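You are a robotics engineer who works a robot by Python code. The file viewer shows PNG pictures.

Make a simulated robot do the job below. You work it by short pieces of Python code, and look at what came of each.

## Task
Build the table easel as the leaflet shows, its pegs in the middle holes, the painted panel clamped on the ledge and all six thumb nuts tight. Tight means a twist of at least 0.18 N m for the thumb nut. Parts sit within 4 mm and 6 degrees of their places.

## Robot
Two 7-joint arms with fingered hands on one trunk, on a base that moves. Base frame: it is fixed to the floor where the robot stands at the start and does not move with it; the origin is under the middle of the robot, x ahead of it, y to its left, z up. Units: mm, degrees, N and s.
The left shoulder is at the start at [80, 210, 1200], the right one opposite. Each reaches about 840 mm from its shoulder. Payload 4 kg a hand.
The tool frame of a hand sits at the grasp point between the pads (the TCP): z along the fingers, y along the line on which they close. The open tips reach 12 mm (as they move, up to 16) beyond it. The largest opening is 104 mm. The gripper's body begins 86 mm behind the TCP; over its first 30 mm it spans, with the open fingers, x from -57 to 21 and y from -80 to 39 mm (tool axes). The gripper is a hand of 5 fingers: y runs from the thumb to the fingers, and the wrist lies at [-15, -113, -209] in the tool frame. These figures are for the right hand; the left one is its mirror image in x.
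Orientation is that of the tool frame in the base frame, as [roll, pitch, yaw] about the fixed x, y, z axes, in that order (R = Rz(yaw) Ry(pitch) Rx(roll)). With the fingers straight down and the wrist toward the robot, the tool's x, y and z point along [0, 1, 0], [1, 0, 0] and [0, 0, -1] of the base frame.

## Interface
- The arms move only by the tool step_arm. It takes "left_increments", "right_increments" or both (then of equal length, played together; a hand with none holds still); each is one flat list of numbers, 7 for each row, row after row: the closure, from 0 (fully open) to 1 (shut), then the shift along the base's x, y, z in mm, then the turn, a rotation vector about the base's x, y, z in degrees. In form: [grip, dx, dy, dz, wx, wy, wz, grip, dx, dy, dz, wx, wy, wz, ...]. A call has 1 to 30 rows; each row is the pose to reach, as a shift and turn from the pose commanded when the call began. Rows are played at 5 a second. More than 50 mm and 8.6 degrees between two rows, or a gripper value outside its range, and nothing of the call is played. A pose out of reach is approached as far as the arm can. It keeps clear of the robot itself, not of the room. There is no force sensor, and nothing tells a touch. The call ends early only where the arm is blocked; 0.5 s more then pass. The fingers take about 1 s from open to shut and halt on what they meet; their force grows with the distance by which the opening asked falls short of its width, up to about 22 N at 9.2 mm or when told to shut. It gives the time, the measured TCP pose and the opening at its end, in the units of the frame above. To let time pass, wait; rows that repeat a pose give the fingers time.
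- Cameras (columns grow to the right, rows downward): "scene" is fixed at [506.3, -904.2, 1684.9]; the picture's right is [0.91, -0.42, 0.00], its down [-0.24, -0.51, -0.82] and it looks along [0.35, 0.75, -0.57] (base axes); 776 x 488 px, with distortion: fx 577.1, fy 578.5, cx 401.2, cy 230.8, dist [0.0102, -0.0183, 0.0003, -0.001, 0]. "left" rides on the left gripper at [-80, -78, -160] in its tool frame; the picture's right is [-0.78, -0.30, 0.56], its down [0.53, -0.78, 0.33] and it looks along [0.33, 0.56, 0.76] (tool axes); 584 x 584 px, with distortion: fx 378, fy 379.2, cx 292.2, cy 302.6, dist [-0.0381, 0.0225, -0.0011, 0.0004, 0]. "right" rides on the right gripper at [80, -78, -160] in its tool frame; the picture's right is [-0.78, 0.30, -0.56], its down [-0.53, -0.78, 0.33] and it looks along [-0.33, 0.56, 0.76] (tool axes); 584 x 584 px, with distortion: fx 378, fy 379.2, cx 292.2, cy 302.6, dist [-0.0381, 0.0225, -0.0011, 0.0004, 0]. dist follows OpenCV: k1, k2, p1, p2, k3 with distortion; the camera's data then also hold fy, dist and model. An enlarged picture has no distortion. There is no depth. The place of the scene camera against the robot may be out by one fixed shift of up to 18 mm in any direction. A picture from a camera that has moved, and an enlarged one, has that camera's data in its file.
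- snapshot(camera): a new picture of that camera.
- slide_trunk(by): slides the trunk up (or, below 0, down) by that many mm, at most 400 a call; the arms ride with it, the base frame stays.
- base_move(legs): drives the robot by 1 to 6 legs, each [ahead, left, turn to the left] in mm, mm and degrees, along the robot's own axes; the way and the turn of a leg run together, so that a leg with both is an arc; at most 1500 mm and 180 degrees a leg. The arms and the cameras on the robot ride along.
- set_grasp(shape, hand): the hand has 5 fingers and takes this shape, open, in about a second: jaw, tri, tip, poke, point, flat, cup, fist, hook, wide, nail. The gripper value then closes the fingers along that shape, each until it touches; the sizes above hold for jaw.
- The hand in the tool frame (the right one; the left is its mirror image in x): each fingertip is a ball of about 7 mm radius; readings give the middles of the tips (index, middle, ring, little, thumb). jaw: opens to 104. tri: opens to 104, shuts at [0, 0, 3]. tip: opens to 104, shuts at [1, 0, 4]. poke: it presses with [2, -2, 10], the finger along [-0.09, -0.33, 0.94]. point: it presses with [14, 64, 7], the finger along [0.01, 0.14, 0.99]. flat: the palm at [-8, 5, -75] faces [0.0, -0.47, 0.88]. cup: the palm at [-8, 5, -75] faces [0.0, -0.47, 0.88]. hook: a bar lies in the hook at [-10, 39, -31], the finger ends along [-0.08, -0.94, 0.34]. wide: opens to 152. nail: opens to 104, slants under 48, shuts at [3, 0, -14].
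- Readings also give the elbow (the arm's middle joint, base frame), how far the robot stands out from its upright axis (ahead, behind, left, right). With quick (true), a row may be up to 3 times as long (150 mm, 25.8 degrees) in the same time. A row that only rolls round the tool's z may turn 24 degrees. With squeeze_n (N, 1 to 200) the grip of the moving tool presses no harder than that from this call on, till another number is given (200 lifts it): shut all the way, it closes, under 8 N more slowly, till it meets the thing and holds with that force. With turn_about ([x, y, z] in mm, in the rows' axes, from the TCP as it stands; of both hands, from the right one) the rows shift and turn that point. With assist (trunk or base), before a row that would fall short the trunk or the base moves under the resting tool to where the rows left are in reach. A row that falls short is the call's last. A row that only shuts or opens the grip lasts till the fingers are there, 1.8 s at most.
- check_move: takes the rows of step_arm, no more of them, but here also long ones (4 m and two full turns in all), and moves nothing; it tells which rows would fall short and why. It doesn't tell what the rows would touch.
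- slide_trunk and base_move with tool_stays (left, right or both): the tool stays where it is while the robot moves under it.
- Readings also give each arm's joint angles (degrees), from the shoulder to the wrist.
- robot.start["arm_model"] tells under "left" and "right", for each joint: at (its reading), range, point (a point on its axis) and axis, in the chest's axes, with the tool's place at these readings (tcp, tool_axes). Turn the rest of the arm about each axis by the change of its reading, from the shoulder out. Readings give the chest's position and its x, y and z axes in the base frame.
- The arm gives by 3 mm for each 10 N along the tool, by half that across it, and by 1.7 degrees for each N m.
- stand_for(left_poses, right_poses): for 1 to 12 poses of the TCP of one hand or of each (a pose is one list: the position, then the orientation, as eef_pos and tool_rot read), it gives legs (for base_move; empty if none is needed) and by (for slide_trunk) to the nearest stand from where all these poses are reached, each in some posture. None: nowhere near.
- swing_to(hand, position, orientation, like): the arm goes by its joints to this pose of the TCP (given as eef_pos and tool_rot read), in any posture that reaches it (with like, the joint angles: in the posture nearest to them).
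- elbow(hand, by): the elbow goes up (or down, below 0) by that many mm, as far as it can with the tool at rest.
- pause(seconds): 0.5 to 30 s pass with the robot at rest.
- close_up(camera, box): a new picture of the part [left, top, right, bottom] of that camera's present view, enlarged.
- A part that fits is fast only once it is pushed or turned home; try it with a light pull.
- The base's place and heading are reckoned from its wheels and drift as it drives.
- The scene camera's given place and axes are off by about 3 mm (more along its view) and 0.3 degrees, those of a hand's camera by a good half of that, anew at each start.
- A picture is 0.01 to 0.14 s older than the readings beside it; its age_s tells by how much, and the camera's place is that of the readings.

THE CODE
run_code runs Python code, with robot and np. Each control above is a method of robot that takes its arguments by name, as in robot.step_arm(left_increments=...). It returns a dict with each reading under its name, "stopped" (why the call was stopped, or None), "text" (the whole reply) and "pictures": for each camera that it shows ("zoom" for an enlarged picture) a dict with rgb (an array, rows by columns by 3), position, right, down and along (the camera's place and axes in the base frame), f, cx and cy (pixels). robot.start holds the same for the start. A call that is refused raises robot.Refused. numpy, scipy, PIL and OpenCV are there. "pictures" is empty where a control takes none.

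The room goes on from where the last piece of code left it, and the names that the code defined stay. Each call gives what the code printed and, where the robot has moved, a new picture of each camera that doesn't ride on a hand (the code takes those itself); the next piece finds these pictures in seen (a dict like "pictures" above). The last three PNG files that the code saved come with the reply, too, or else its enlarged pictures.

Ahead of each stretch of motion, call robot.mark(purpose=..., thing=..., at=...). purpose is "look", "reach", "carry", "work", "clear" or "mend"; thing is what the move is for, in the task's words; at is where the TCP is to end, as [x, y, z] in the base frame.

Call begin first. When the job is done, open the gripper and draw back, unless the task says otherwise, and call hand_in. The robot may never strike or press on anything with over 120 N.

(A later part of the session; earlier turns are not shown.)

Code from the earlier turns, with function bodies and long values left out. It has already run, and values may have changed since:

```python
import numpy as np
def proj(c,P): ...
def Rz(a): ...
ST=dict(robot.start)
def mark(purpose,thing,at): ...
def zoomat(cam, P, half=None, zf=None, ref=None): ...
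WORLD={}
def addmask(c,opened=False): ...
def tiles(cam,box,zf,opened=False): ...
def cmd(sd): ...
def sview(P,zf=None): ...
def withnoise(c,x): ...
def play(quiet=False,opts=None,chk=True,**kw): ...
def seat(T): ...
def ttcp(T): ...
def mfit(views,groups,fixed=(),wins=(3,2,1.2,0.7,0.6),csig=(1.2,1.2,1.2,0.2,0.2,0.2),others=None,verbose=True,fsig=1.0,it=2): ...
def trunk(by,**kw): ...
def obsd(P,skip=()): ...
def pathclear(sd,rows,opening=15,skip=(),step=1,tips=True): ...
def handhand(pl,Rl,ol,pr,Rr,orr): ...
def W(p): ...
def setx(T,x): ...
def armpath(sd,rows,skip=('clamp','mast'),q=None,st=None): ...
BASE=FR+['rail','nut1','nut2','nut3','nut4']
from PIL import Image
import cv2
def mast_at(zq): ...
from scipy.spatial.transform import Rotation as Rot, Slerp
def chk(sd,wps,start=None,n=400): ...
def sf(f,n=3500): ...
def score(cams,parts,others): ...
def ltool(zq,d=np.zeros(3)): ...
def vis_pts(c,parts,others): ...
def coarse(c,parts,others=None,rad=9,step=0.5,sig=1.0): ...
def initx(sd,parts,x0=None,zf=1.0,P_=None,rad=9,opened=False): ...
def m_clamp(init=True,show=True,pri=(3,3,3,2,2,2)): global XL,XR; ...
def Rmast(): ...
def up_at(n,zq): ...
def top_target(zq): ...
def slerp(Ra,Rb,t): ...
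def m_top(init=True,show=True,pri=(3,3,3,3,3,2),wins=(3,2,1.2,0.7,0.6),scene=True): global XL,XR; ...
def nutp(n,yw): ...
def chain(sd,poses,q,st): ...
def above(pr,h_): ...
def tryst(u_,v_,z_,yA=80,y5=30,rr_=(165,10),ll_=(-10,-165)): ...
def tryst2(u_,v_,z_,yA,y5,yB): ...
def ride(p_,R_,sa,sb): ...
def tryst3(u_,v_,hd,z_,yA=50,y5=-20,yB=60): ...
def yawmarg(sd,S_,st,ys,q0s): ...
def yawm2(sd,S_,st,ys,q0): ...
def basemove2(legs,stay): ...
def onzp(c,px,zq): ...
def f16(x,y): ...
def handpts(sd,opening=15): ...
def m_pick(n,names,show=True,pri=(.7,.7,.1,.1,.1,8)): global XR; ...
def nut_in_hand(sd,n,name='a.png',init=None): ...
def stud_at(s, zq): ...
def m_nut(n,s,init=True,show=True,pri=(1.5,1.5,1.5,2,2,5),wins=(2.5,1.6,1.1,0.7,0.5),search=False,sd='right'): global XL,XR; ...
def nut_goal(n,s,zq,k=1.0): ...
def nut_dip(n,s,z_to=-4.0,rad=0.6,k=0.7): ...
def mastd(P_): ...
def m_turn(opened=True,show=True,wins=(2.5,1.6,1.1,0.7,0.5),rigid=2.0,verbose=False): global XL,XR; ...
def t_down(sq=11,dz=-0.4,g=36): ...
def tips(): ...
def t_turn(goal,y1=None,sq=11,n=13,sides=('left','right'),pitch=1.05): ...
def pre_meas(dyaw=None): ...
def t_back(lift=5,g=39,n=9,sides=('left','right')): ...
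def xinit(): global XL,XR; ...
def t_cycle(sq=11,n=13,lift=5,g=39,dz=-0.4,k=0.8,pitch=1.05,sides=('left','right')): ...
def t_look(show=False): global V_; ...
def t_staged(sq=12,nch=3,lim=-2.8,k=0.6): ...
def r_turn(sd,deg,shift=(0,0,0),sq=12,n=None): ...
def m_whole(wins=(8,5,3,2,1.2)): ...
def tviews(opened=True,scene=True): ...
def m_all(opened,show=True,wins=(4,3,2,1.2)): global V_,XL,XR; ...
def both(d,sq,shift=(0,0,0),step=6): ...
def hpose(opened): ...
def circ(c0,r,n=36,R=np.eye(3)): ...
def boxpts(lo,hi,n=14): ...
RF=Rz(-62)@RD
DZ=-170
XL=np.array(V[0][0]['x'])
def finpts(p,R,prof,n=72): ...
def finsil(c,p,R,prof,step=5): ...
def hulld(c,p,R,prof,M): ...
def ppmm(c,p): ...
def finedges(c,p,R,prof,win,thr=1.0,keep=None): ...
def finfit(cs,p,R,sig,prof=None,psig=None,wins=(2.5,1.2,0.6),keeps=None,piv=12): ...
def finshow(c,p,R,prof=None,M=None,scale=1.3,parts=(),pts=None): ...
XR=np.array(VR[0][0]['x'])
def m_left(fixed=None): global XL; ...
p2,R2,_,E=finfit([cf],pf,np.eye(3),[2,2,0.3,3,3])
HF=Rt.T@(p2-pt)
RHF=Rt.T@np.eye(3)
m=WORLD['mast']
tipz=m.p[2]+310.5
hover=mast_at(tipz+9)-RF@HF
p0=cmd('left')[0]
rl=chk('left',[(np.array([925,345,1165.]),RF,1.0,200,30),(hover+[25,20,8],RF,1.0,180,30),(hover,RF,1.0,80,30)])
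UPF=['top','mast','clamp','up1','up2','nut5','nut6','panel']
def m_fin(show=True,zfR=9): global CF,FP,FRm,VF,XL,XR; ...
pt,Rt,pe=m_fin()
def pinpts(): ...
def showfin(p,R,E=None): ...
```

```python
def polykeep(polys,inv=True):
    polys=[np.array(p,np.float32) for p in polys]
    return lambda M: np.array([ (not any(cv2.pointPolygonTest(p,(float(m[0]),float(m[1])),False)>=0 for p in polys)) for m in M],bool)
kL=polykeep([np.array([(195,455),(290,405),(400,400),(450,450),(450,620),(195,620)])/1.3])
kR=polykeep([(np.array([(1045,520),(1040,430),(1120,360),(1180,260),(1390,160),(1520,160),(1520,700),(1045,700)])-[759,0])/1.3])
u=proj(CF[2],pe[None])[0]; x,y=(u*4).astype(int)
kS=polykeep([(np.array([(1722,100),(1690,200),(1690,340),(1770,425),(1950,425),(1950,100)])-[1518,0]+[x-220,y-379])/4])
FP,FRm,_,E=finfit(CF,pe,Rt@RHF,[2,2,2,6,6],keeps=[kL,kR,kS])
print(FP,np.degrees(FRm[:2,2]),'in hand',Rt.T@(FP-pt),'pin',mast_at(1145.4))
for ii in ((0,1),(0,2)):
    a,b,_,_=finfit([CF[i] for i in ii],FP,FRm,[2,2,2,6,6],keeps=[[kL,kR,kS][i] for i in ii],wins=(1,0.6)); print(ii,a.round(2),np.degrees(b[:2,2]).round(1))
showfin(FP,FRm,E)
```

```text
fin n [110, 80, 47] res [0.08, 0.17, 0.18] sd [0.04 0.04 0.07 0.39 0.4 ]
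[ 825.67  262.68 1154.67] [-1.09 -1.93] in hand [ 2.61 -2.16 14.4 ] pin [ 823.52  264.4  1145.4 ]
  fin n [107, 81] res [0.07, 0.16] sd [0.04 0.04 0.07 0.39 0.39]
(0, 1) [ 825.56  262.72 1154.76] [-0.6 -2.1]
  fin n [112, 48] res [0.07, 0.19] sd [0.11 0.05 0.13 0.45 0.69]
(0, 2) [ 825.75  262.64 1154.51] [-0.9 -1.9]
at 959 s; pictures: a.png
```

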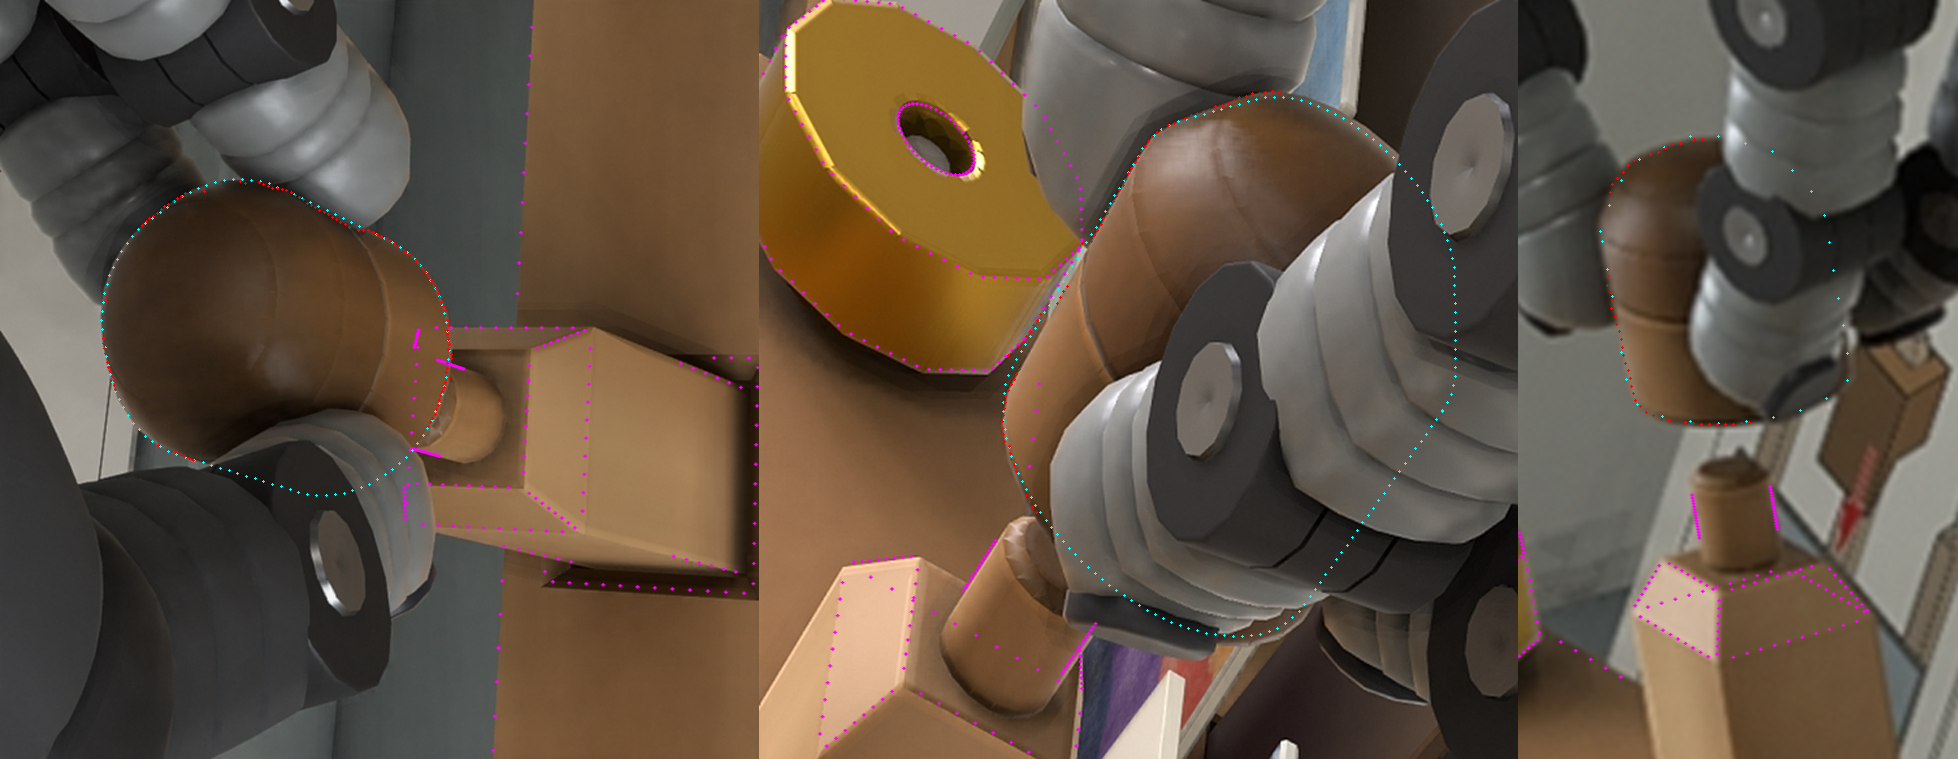

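```python
HF=Rt.T@(FP-pt); RHF=Rt.T@FRm
seat(VF[0])
def fin_target(pb,axis=np.array([0,0,1.]),k=1.0):
    p_,R_=cmd('left'); a=R_@RHF[:,2]; rv=np.cross(a,axis)*k; Rn=Rot.from_rotvec(rv).as_matrix()@R_
    return np.array(pb)-Rn@HF,Rn
tip=mast_at(WORLD['mast'].p[2]+310.5)
p1,R1=fin_target(tip+[0,0,2.0],WORLD['mast'].R[:,2],0.9)
p0,R0=cmd('left')
play(left=[(p1+[0,0,3.5],R1,1.0),(p1,R1,1.0)])
def fin_meas():
    global FP,FRm,HF,RHF,pt,Rt
    pt,Rt,pe=m_fin()
    ks=[]
    for i,c in enumerate(CF):
        S=handpts('left',13); S=S[S[:,2]>-60]; tp=np.array(ST['left_fingertips'])[[0,1,4]]
        Pw=np.vstack([tp,tp+[[0,6,-7],[0,6,-7],[0,-4,-9]],tp+[[0,13,-14],[0,13,-14],[0,-8,-18]],tp+[[0,17,-25],[0,17,-25],[0,-11,-28]]])@Rt.T+pt
        near=[P_ for P_ in Pw if (P_-(pe+[0,0,12]))@(c['position']-pe)/np.linalg.norm(c['position']-pe)>-4]
        U=proj(c,np.array(near)); r_=9.3*ppmm(c,pe)
        ks.append(lambda M,U=U,r_=r_: np.linalg.norm(M[:,None]-U[None],axis=2).min(1)>r_)
    FP,FRm,_,E=finfit(CF,pe,Rt@RHF,[2,2,2,6,6],keeps=ks,wins=(1.8,1.0,0.6))
    HF=Rt.T@(FP-pt); RHF=Rt.T@FRm; m=WORLD['mast']
    print('fin',FP.round(2),'tilt',np.degrees(FRm[:2,2]).round(1),'in hand',HF.round(1),'off axis',(FP-mast_at(FP[2]))[:2].round(2),'over shoulder %.1f'%(FP[2]-m.p[2]-300.5),'true-cmd',(pt-cmd('left')[0]).round(1))
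    print('   mast',m.p.round(1),'pin',mast_at(1145).round(1),'top',WORLD['top'].p.round(1),'clamp',WORLD['clamp'].p.round(1))
    showfin(FP,FRm,E)
fin_meas()
```

```text
seat left [ 1.29 -1.91 -0.08] [ 0.12 -0.69  0.52]
left at [827.0, 257.4, 1162.1] off [4.6, -4.2, 0.2] [-0.28, 0.04, -0.36] open 12.2 q [59, 75, -96, 105, 99, -58, -42] t 959.3
  fin n [86, 78, 42] res [0.07, 0.08, 0.19] sd [0.04 0.05 0.07 0.41 0.33]
fin [ 822.5   263.91 1147.45] tilt [-1.5  0.8] in hand [ 2.8 -1.8 14.4] off axis [-1.02 -0.54] over shoulder 12.1 true-cmd [-1.3 -0.2  0.1]
   mast [823.9 264.8 834.8] pin [ 823.5  264.5 1145. ] top [ 823.2  264.3 1084.3] clamp [ 822.8  264.1 1036.3]
at 959 s; pictures: scene, a.png
```

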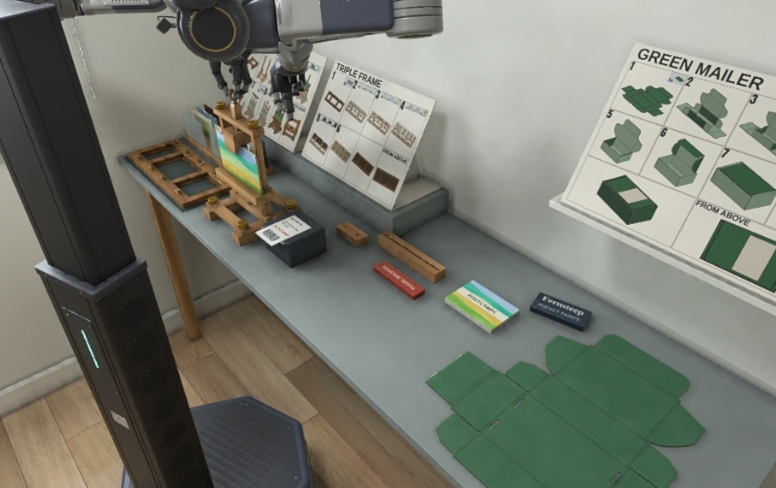

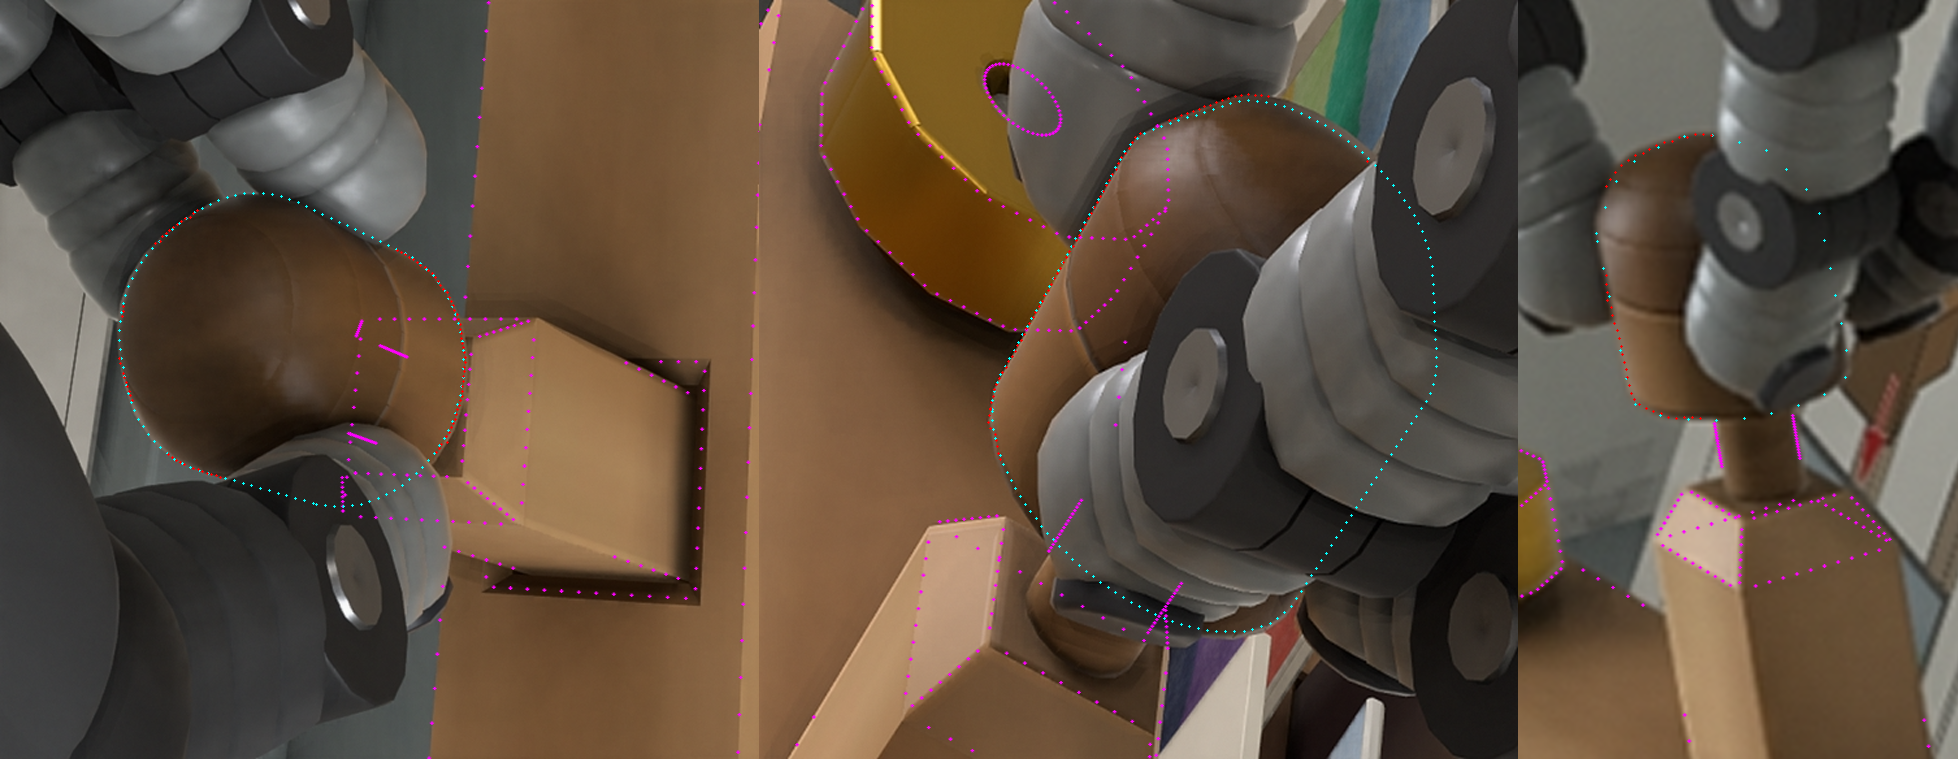

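```python
seat(VF[0]); zs=WORLD['mast'].p[2]+300.5
p1,R1=fin_target(mast_at(zs+11.3),WORLD['mast'].R[:,2],0.7)
play(left=[(p1,R1,1.0),(p1-[0,0,1.3],R1,1.0),(p1-[0,0,2.6],R1,1.0),(p1-[0,0,4],R1,1.0)])
fin_meas()
```

```text
seat left [-1.32 -0.21  0.13] [-0.25  0.13 -0.07]
left at [828.0, 259.2, 1159.2] off [5.8, -2.7, 2.0] [-0.01, -0.37, -0.32] open 12.4 q [58, 75, -96, 104, 99, -58, -41] t 960.4
  fin n [93, 80, 41] res [0.1, 0.08, 0.18] sd [0.04 0.04 0.07 0.48 0.33]
fin [ 823.89  264.85 1145.18] tilt [2.9 2.3] in hand [ 2.1 -1.5 13.9] off axis [1.37 0.45] over shoulder 10.0 true-cmd [0.8 1.  1.9]
   mast [823.8 264.8 834.7] pin [ 822.5  264.4 1145. ] top [ 822.7  264.4 1084.2] clamp [ 822.2  264.5 1036.1]
at 960 s; pictures: scene, a.png
```

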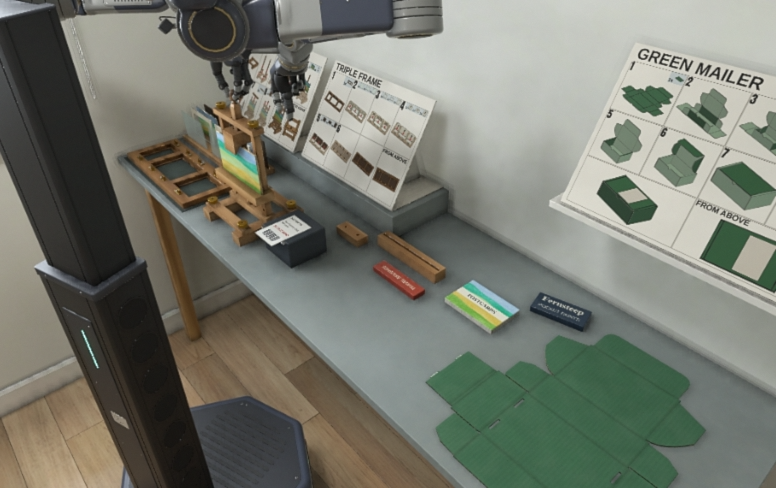

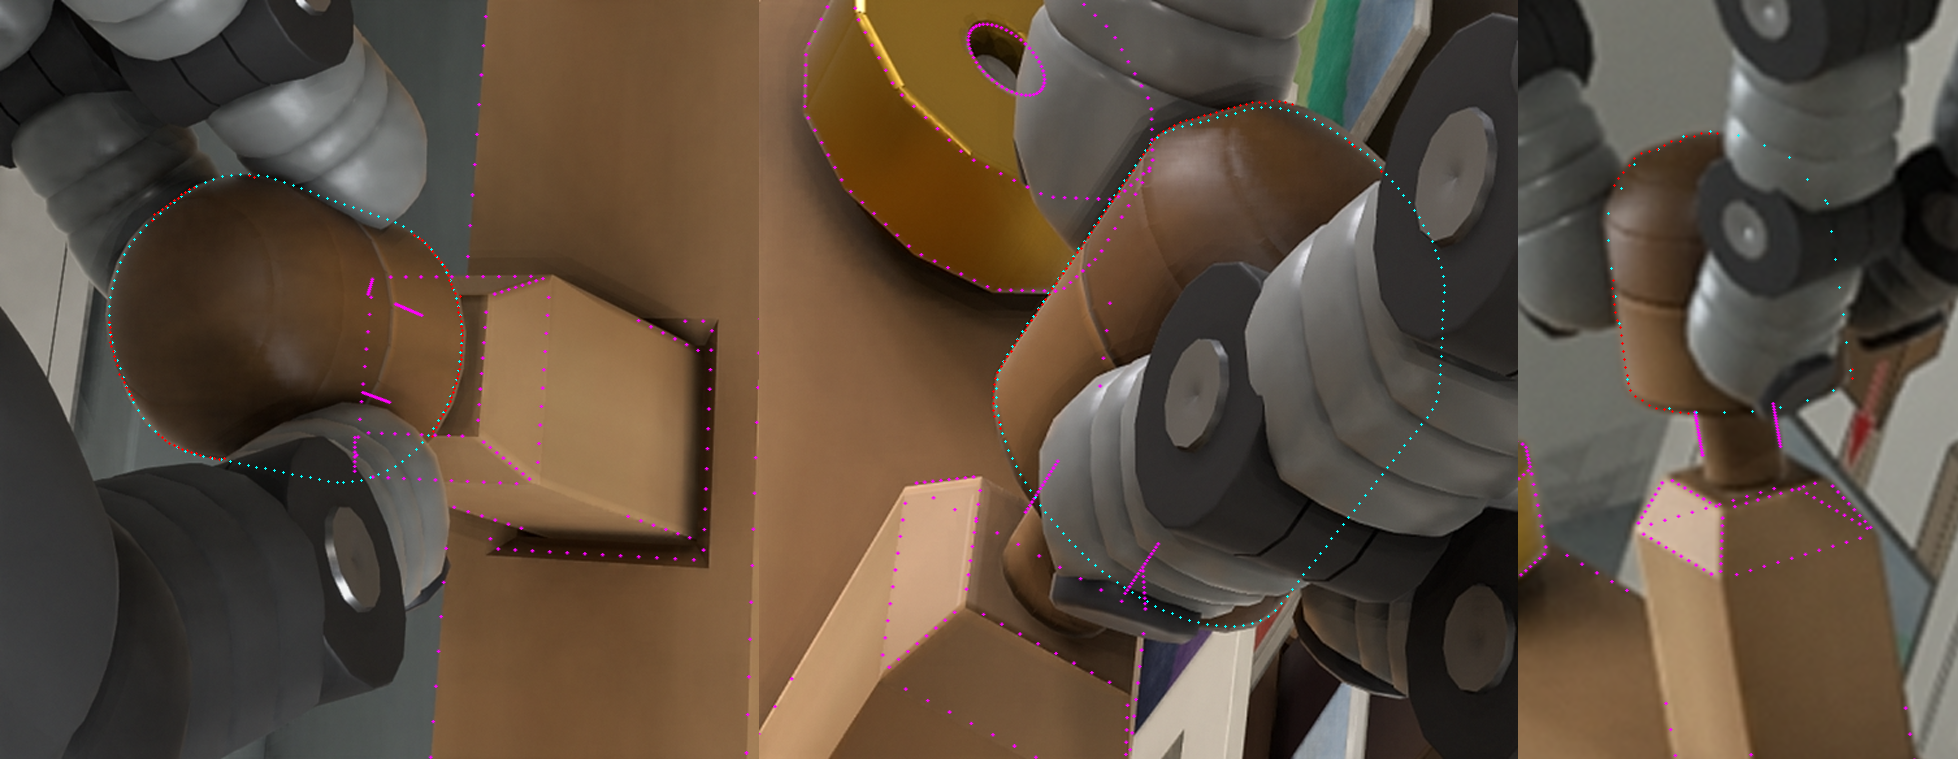

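```python
p0,R0=cmd('left')
mark('mend','finial',p0)
play(left=[(p0+[-0.2,0,2.4],R0,1.0),(p0+[-0.5,-0.2,3.8],R0,1.0)])
fin_meas()
```

```text
left at [829.3, 258.8, 1162.0] off [7.5, -2.9, 1.0] [0.08, -0.33, -0.22] open 12.4 q [58, 76, -96, 104, 99, -59, -41] t 961.2
  fin n [91, 86, 45] res [0.11, 0.09, 0.21] sd [0.04 0.05 0.06 0.51 0.35]
fin [ 824.46  264.86 1146.82] tilt [1.5 2.4] in hand [ 2.4 -1.2 14.4] off axis [ 1.25 -0.08] over shoulder 11.6 true-cmd [1.4 1.3 0.3]
   mast [824.  264.8 834.7] pin [ 823.2  264.9 1145. ] top [ 822.9  264.5 1084.1] clamp [ 822.6  264.6 1035.9]
at 961 s; pictures: scene, a.png
```

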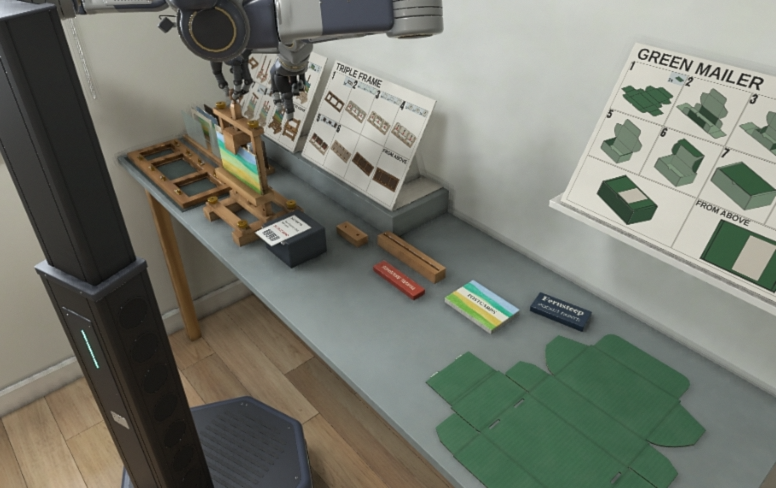

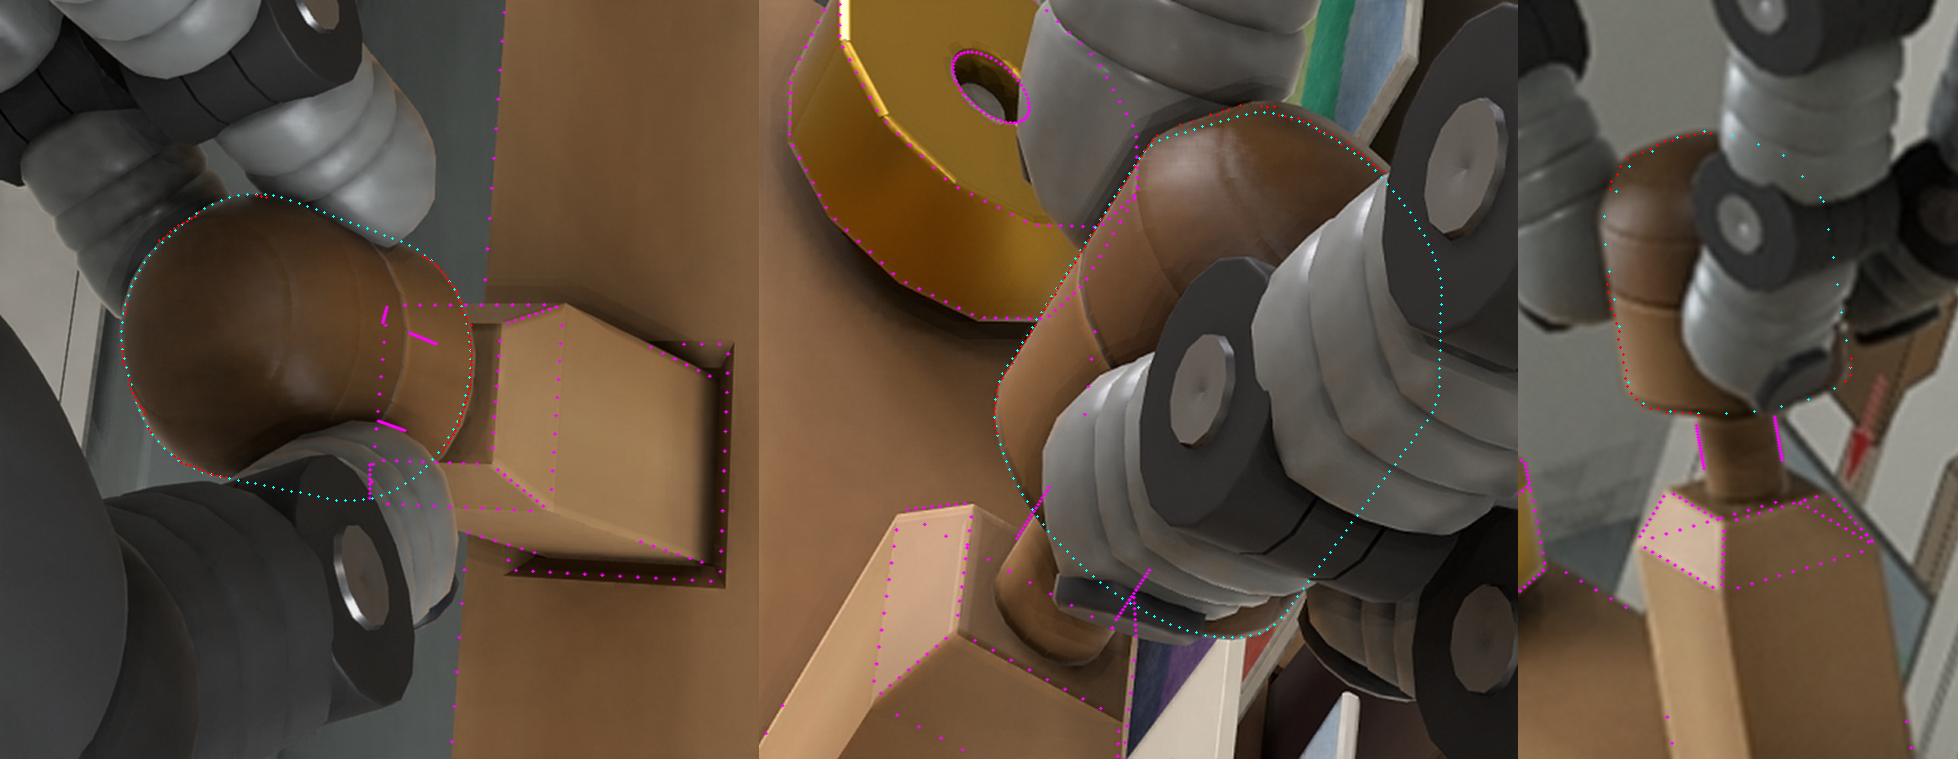

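```python
seat(VF[0]); zs=WORLD['mast'].p[2]+300.5
p1,R1=fin_target(mast_at(zs+11.2)+[0.15,0,0],WORLD['mast'].R[:,2],0.7)
mark('carry','finial',p1-[0,0,11])
play(left=[(p1,R1,1.0),(p1,R1,1.0)])
fin_meas()
```

```text
seat left [1.4  1.31 0.33] [-0.03 -0.16 -0.  ]
left at [826.6, 258.2, 1160.9] off [4.8, -4.4, 0.1] [0.22, 0.24, -0.23] open 12.1 q [58, 77, -97, 106, 97, -57, -39] t 961.9
  fin n [86, 75, 41] res [0.06, 0.07, 0.14] sd [0.04 0.05 0.07 0.49 0.32]
fin [ 822.4   265.31 1146.93] tilt [ 0.4 -0. ] in hand [ 2.4 -1.4 14.4] off axis [-0.76  0.48] over shoulder 11.7 true-cmd [-0.8  0.1  0.5]
   mast [823.9 264.8 834.7] pin [ 823.2  264.8 1145. ] top [ 822.8  264.6 1084.1] clamp [ 822.6  264.5 1036. ]
at 962 s; pictures: scene, a.png
```

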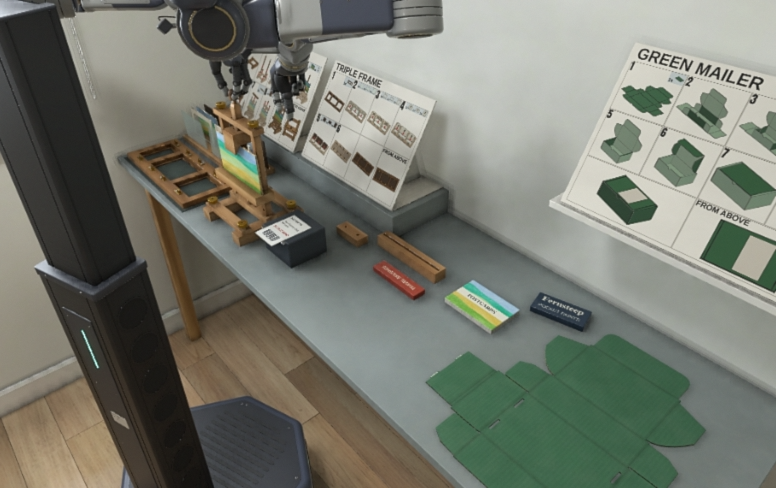

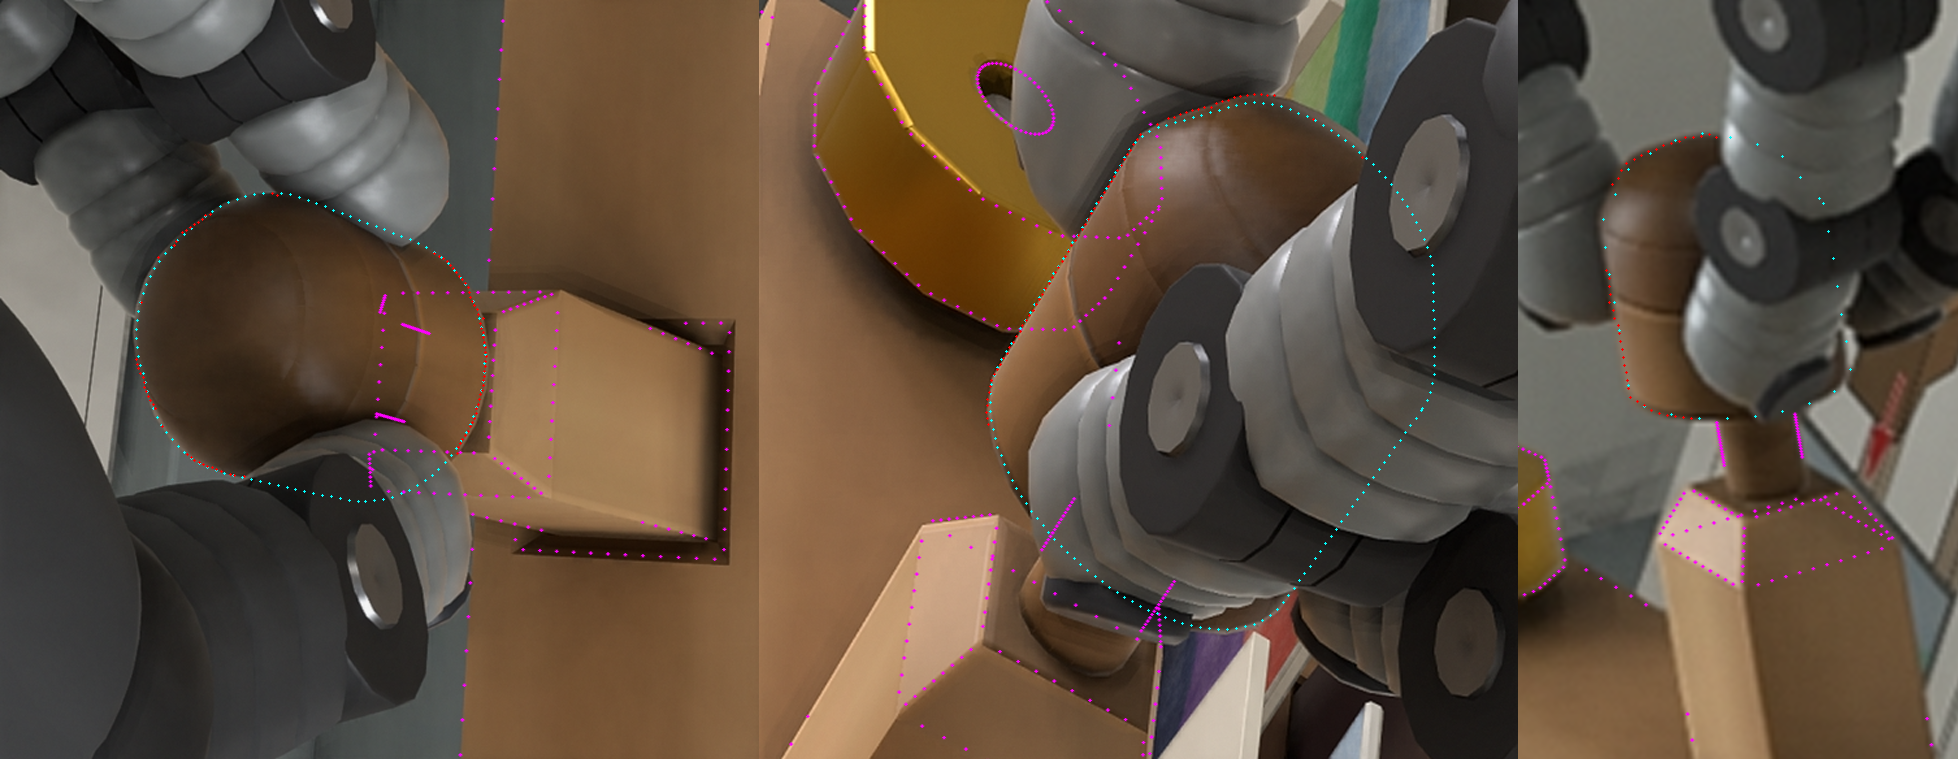

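```python
p0,R0=cmd('left'); c0=p0+R0@HF
def finrow(dz,dyaw,dxy=(0,0)):
    R_=Rz(dyaw)@R0; return (c0+[dxy[0],dxy[1],dz]-R_@HF,R_,1.0)
play(left=[finrow(-0.3,0,(0.5,-0.2)),finrow(-1.1,-1.5,(0.5,-0.2)),finrow(-1.9,-3,(0.5,-0.2)),finrow(-2.8,-5,(0.5,-0.2)),finrow(-4.0,-7,(0.5,-0.2))])
fin_meas()
```

```text
left at [824.6, 258.4, 1157.4] off [2.6, -4.2, 0.6] [0.12, 0.27, -0.33] open 11.1 q [56, 75, -96, 102, 101, -61, -48] t 963.3
  fin n [76, 58, 40] res [0.06, 0.04, 0.16] sd [0.03 0.05 0.08 0.49 0.31]
fin [ 822.13  265.01 1143.  ] tilt [-1.1 -0.9] in hand [ 2.5 -1.8 14.4] off axis [-0.23  0.  ] over shoulder 7.8 true-cmd [-1.5 -0.3  0.6]
   mast [823.8 264.7 834.7] pin [ 822.4  265.  1145. ] top [ 822.6  264.5 1084.2] clamp [ 822.2  264.5 1036. ]
at 963 s; pictures: scene, a.png
```

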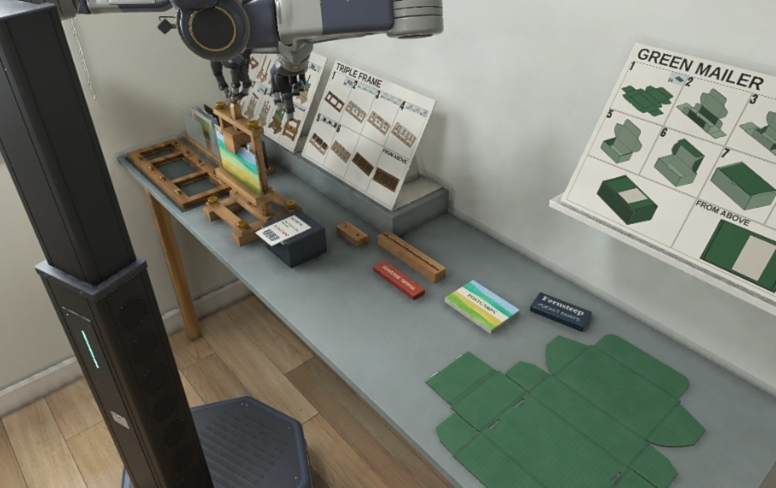

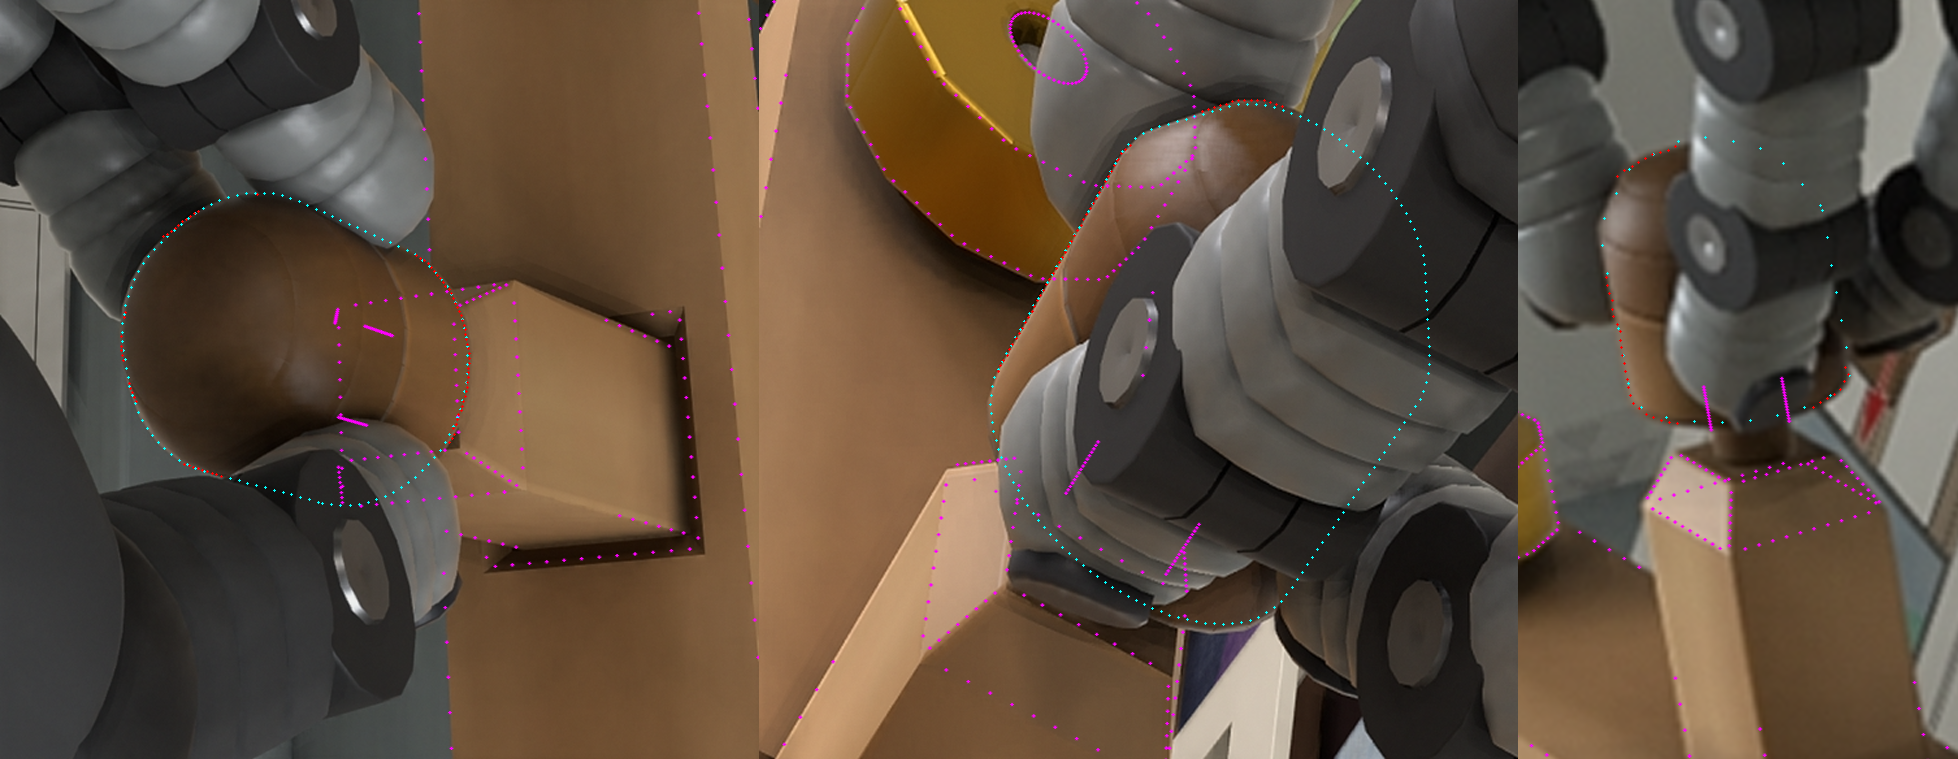

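```python
p0,R0=cmd('left'); c0=p0+R0@HF
mark('work','finial',p0-[0,0,10])
play(left=[finrow(-1.5,0,(0.4,0)),finrow(-3.5,0,(0.8,0)),finrow(-5.5,0,(0.8,0)),finrow(-7.5,0,(0.8,0)),finrow(-9.5,0,(0.8,0)),finrow(-10.5,0,(0.8,0))],opts=dict(squeeze_n=16))
print(ST['left_fingertips'])
fin_meas()
```

```text
left at [828.0, 257.7, 1149.4] off [5.2, -4.9, 3.1] [0.06, 0.14, -0.23] open 11.4 q [56, 74, -96, 102, 100, -61, -49] t 964.8
[[-8.4, 9.5, 4.0], [9.0, 13.2, 2.7], [24.3, -4.6, -64.6], [37.2, -6.3, -70.0], [1.2, -15.4, 3.8]]
  fin n [67, 62, 39] res [0.06, 0.05, 0.17] sd [0.04 0.06 0.08 0.57 0.32]
fin [ 823.55  264.47 1135.8 ] tilt [-0.1 -0.7] in hand [ 2.6 -1.7 13.3] off axis [0.09 0.02] over shoulder 0.7 true-cmd [-1.  -0.7  2.8]
   mast [823.9 264.7 834.6] pin [ 823.4  264.4 1145. ] top [ 823.1  264.5 1084.1] clamp [ 822.8  264.5 1035.9]
at 965 s; pictures: scene, a.png
```

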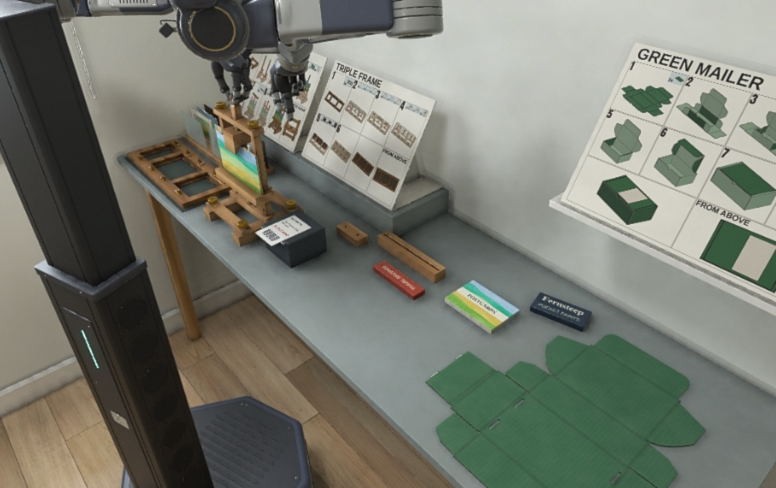

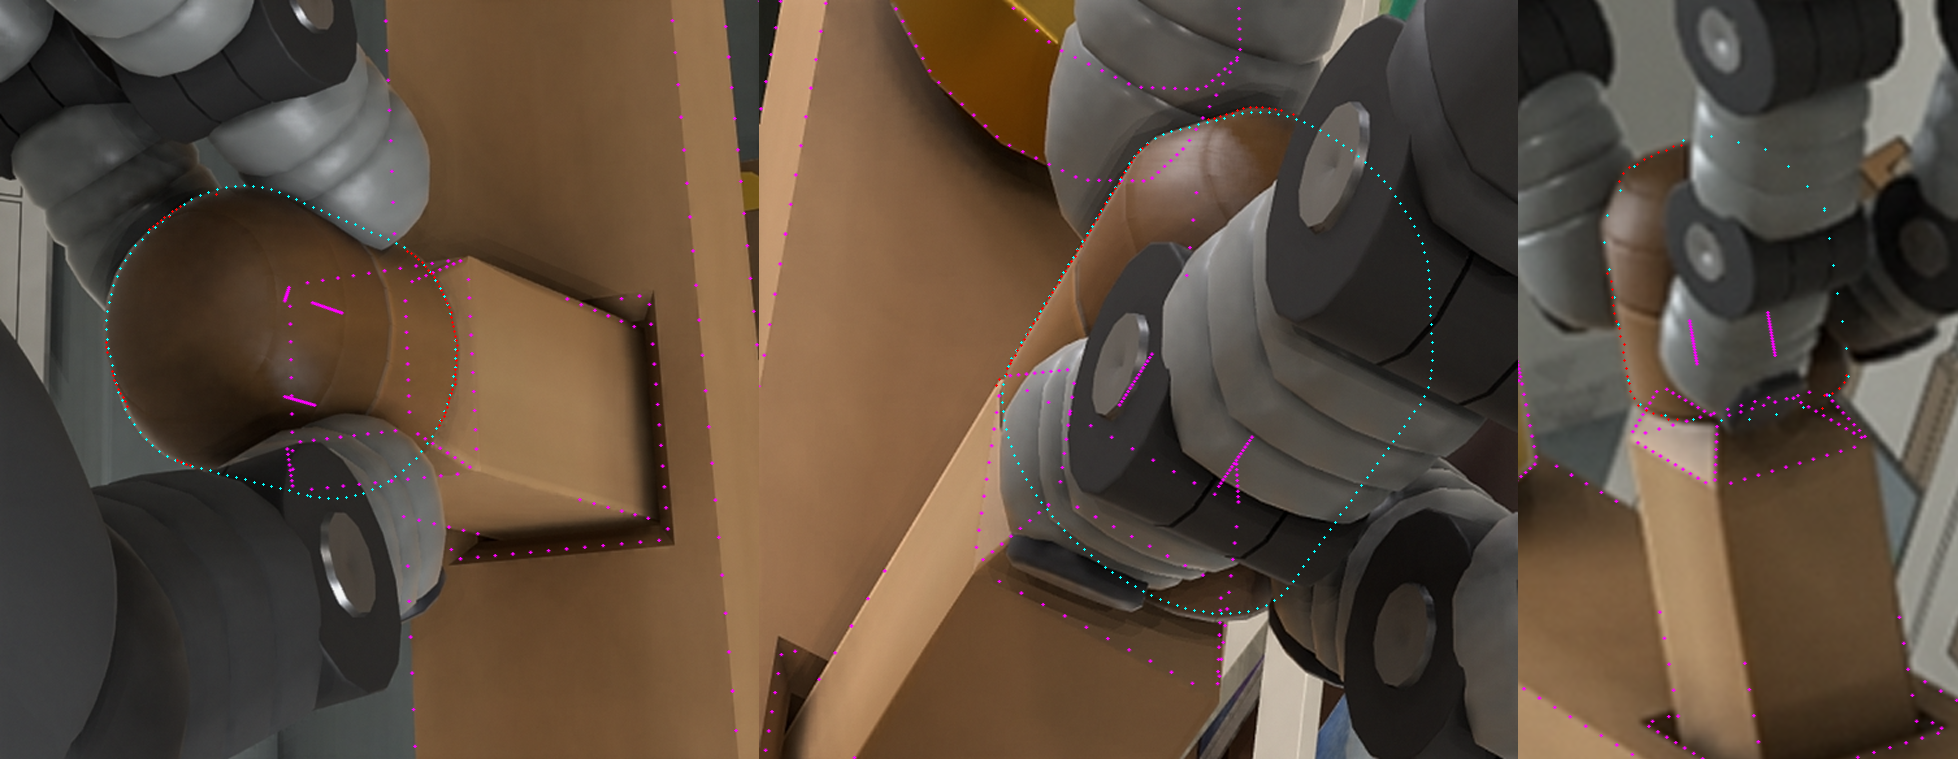

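```python
p0,R0=cmd('left'); c0=p0+R0@HF
play(left=[finrow(0,0),finrow(-1.5,0),finrow(-3,0),finrow(-4,0)],opts=dict(squeeze_n=21))
print(ST['left_fingertips'])
fin_meas()
```

```text
left at [826.6, 258.0, 1147.5] off [3.8, -4.6, 5.2] [0.04, -0.08, -0.33] open 10.9 q [56, 74, -96, 101, 100, -61, -49] t 965.7
[[-6.6, 10.5, 4.4], [10.2, 13.7, 3.9], [24.3, -4.6, -64.6], [37.2, -6.3, -70.0], [1.7, -15.8, 2.1]]
  fin n [74, 63, 32] res [0.11, 0.06, 0.2] sd [0.04 0.06 0.08 0.65 0.34]
fin [ 825.24  263.73 1135.99] tilt [-0.  -0.4] in hand [ 3.8 -1.1 12. ] off axis [ 0.09 -0.1 ] over shoulder 0.6 true-cmd [-0.7 -1.4  5.7]
   mast [823.8 264.7 834.9] pin [ 825.2  263.8 1145. ] top [ 824.5  264.2 1084.3] clamp [ 823.9  264.2 1036.1]
at 966 s; pictures: scene, a.png
```

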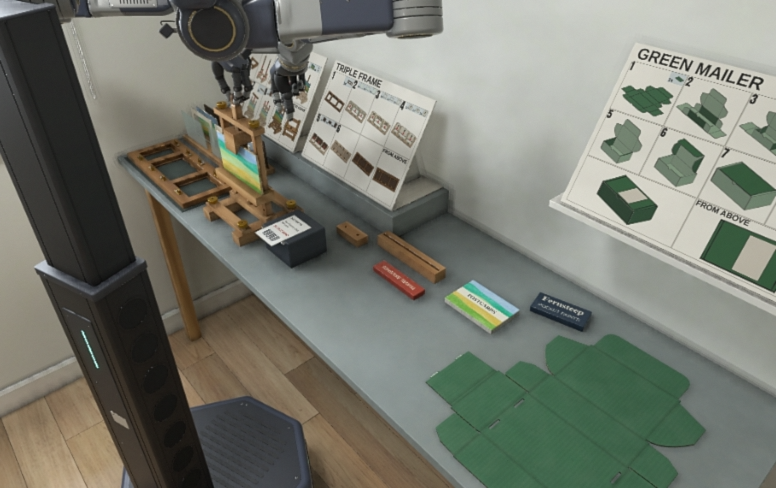

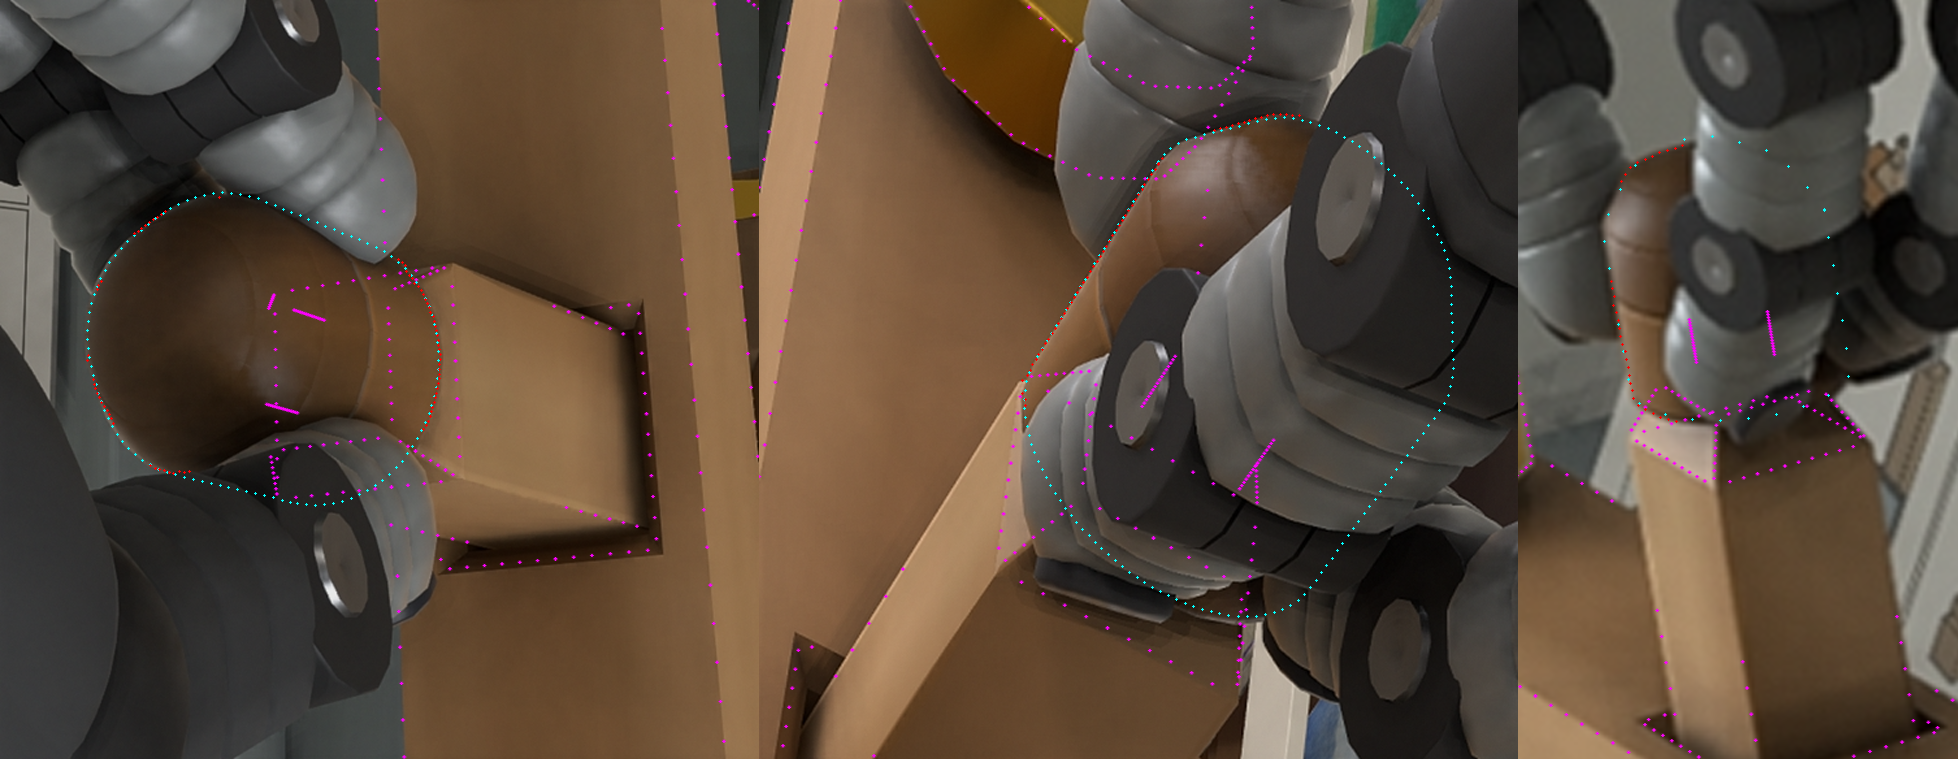

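```python
p0,R0=cmd('left'); c0=p0+R0@HF
play(left=[finrow(2.5,0,(0.3,0)),finrow(5,0,(0.5,0)),finrow(6.2,0,(0.5,0)),finrow(7.4,0,(0.5,0))],opts=dict(squeeze_n=9))
print(ST['left_fingertips'])
fin_meas()
```

```text
left at [827.6, 258.8, 1149.6] off [4.3, -3.8, -0.1] [0.21, 0.31, -0.43] open 10.8 q [56, 75, -97, 102, 100, -60, -49] t 966.9
[[-9.4, 9.7, 5.1], [9.4, 13.0, 3.4], [24.3, -4.6, -64.6], [37.2, -6.3, -70.0], [0.6, -15.3, 2.7]]
  fin n [63, 58, 33] res [0.06, 0.07, 0.15] sd [0.04 0.06 0.08 0.61 0.33]
fin [ 823.57  264.4  1136.09] tilt [-0.3 -0.4] in hand [ 2.9 -1.3 13.2] off axis [-0.05  0.11] over shoulder 0.7 true-cmd [-1.9 -0.6 -0.4]
   mast [823.7 264.6 834.9] pin [ 823.6  264.3 1145. ] top [ 823.3  264.1 1084.4] clamp [ 823.   264.2 1036.3]
at 967 s; pictures: scene, a.png
```

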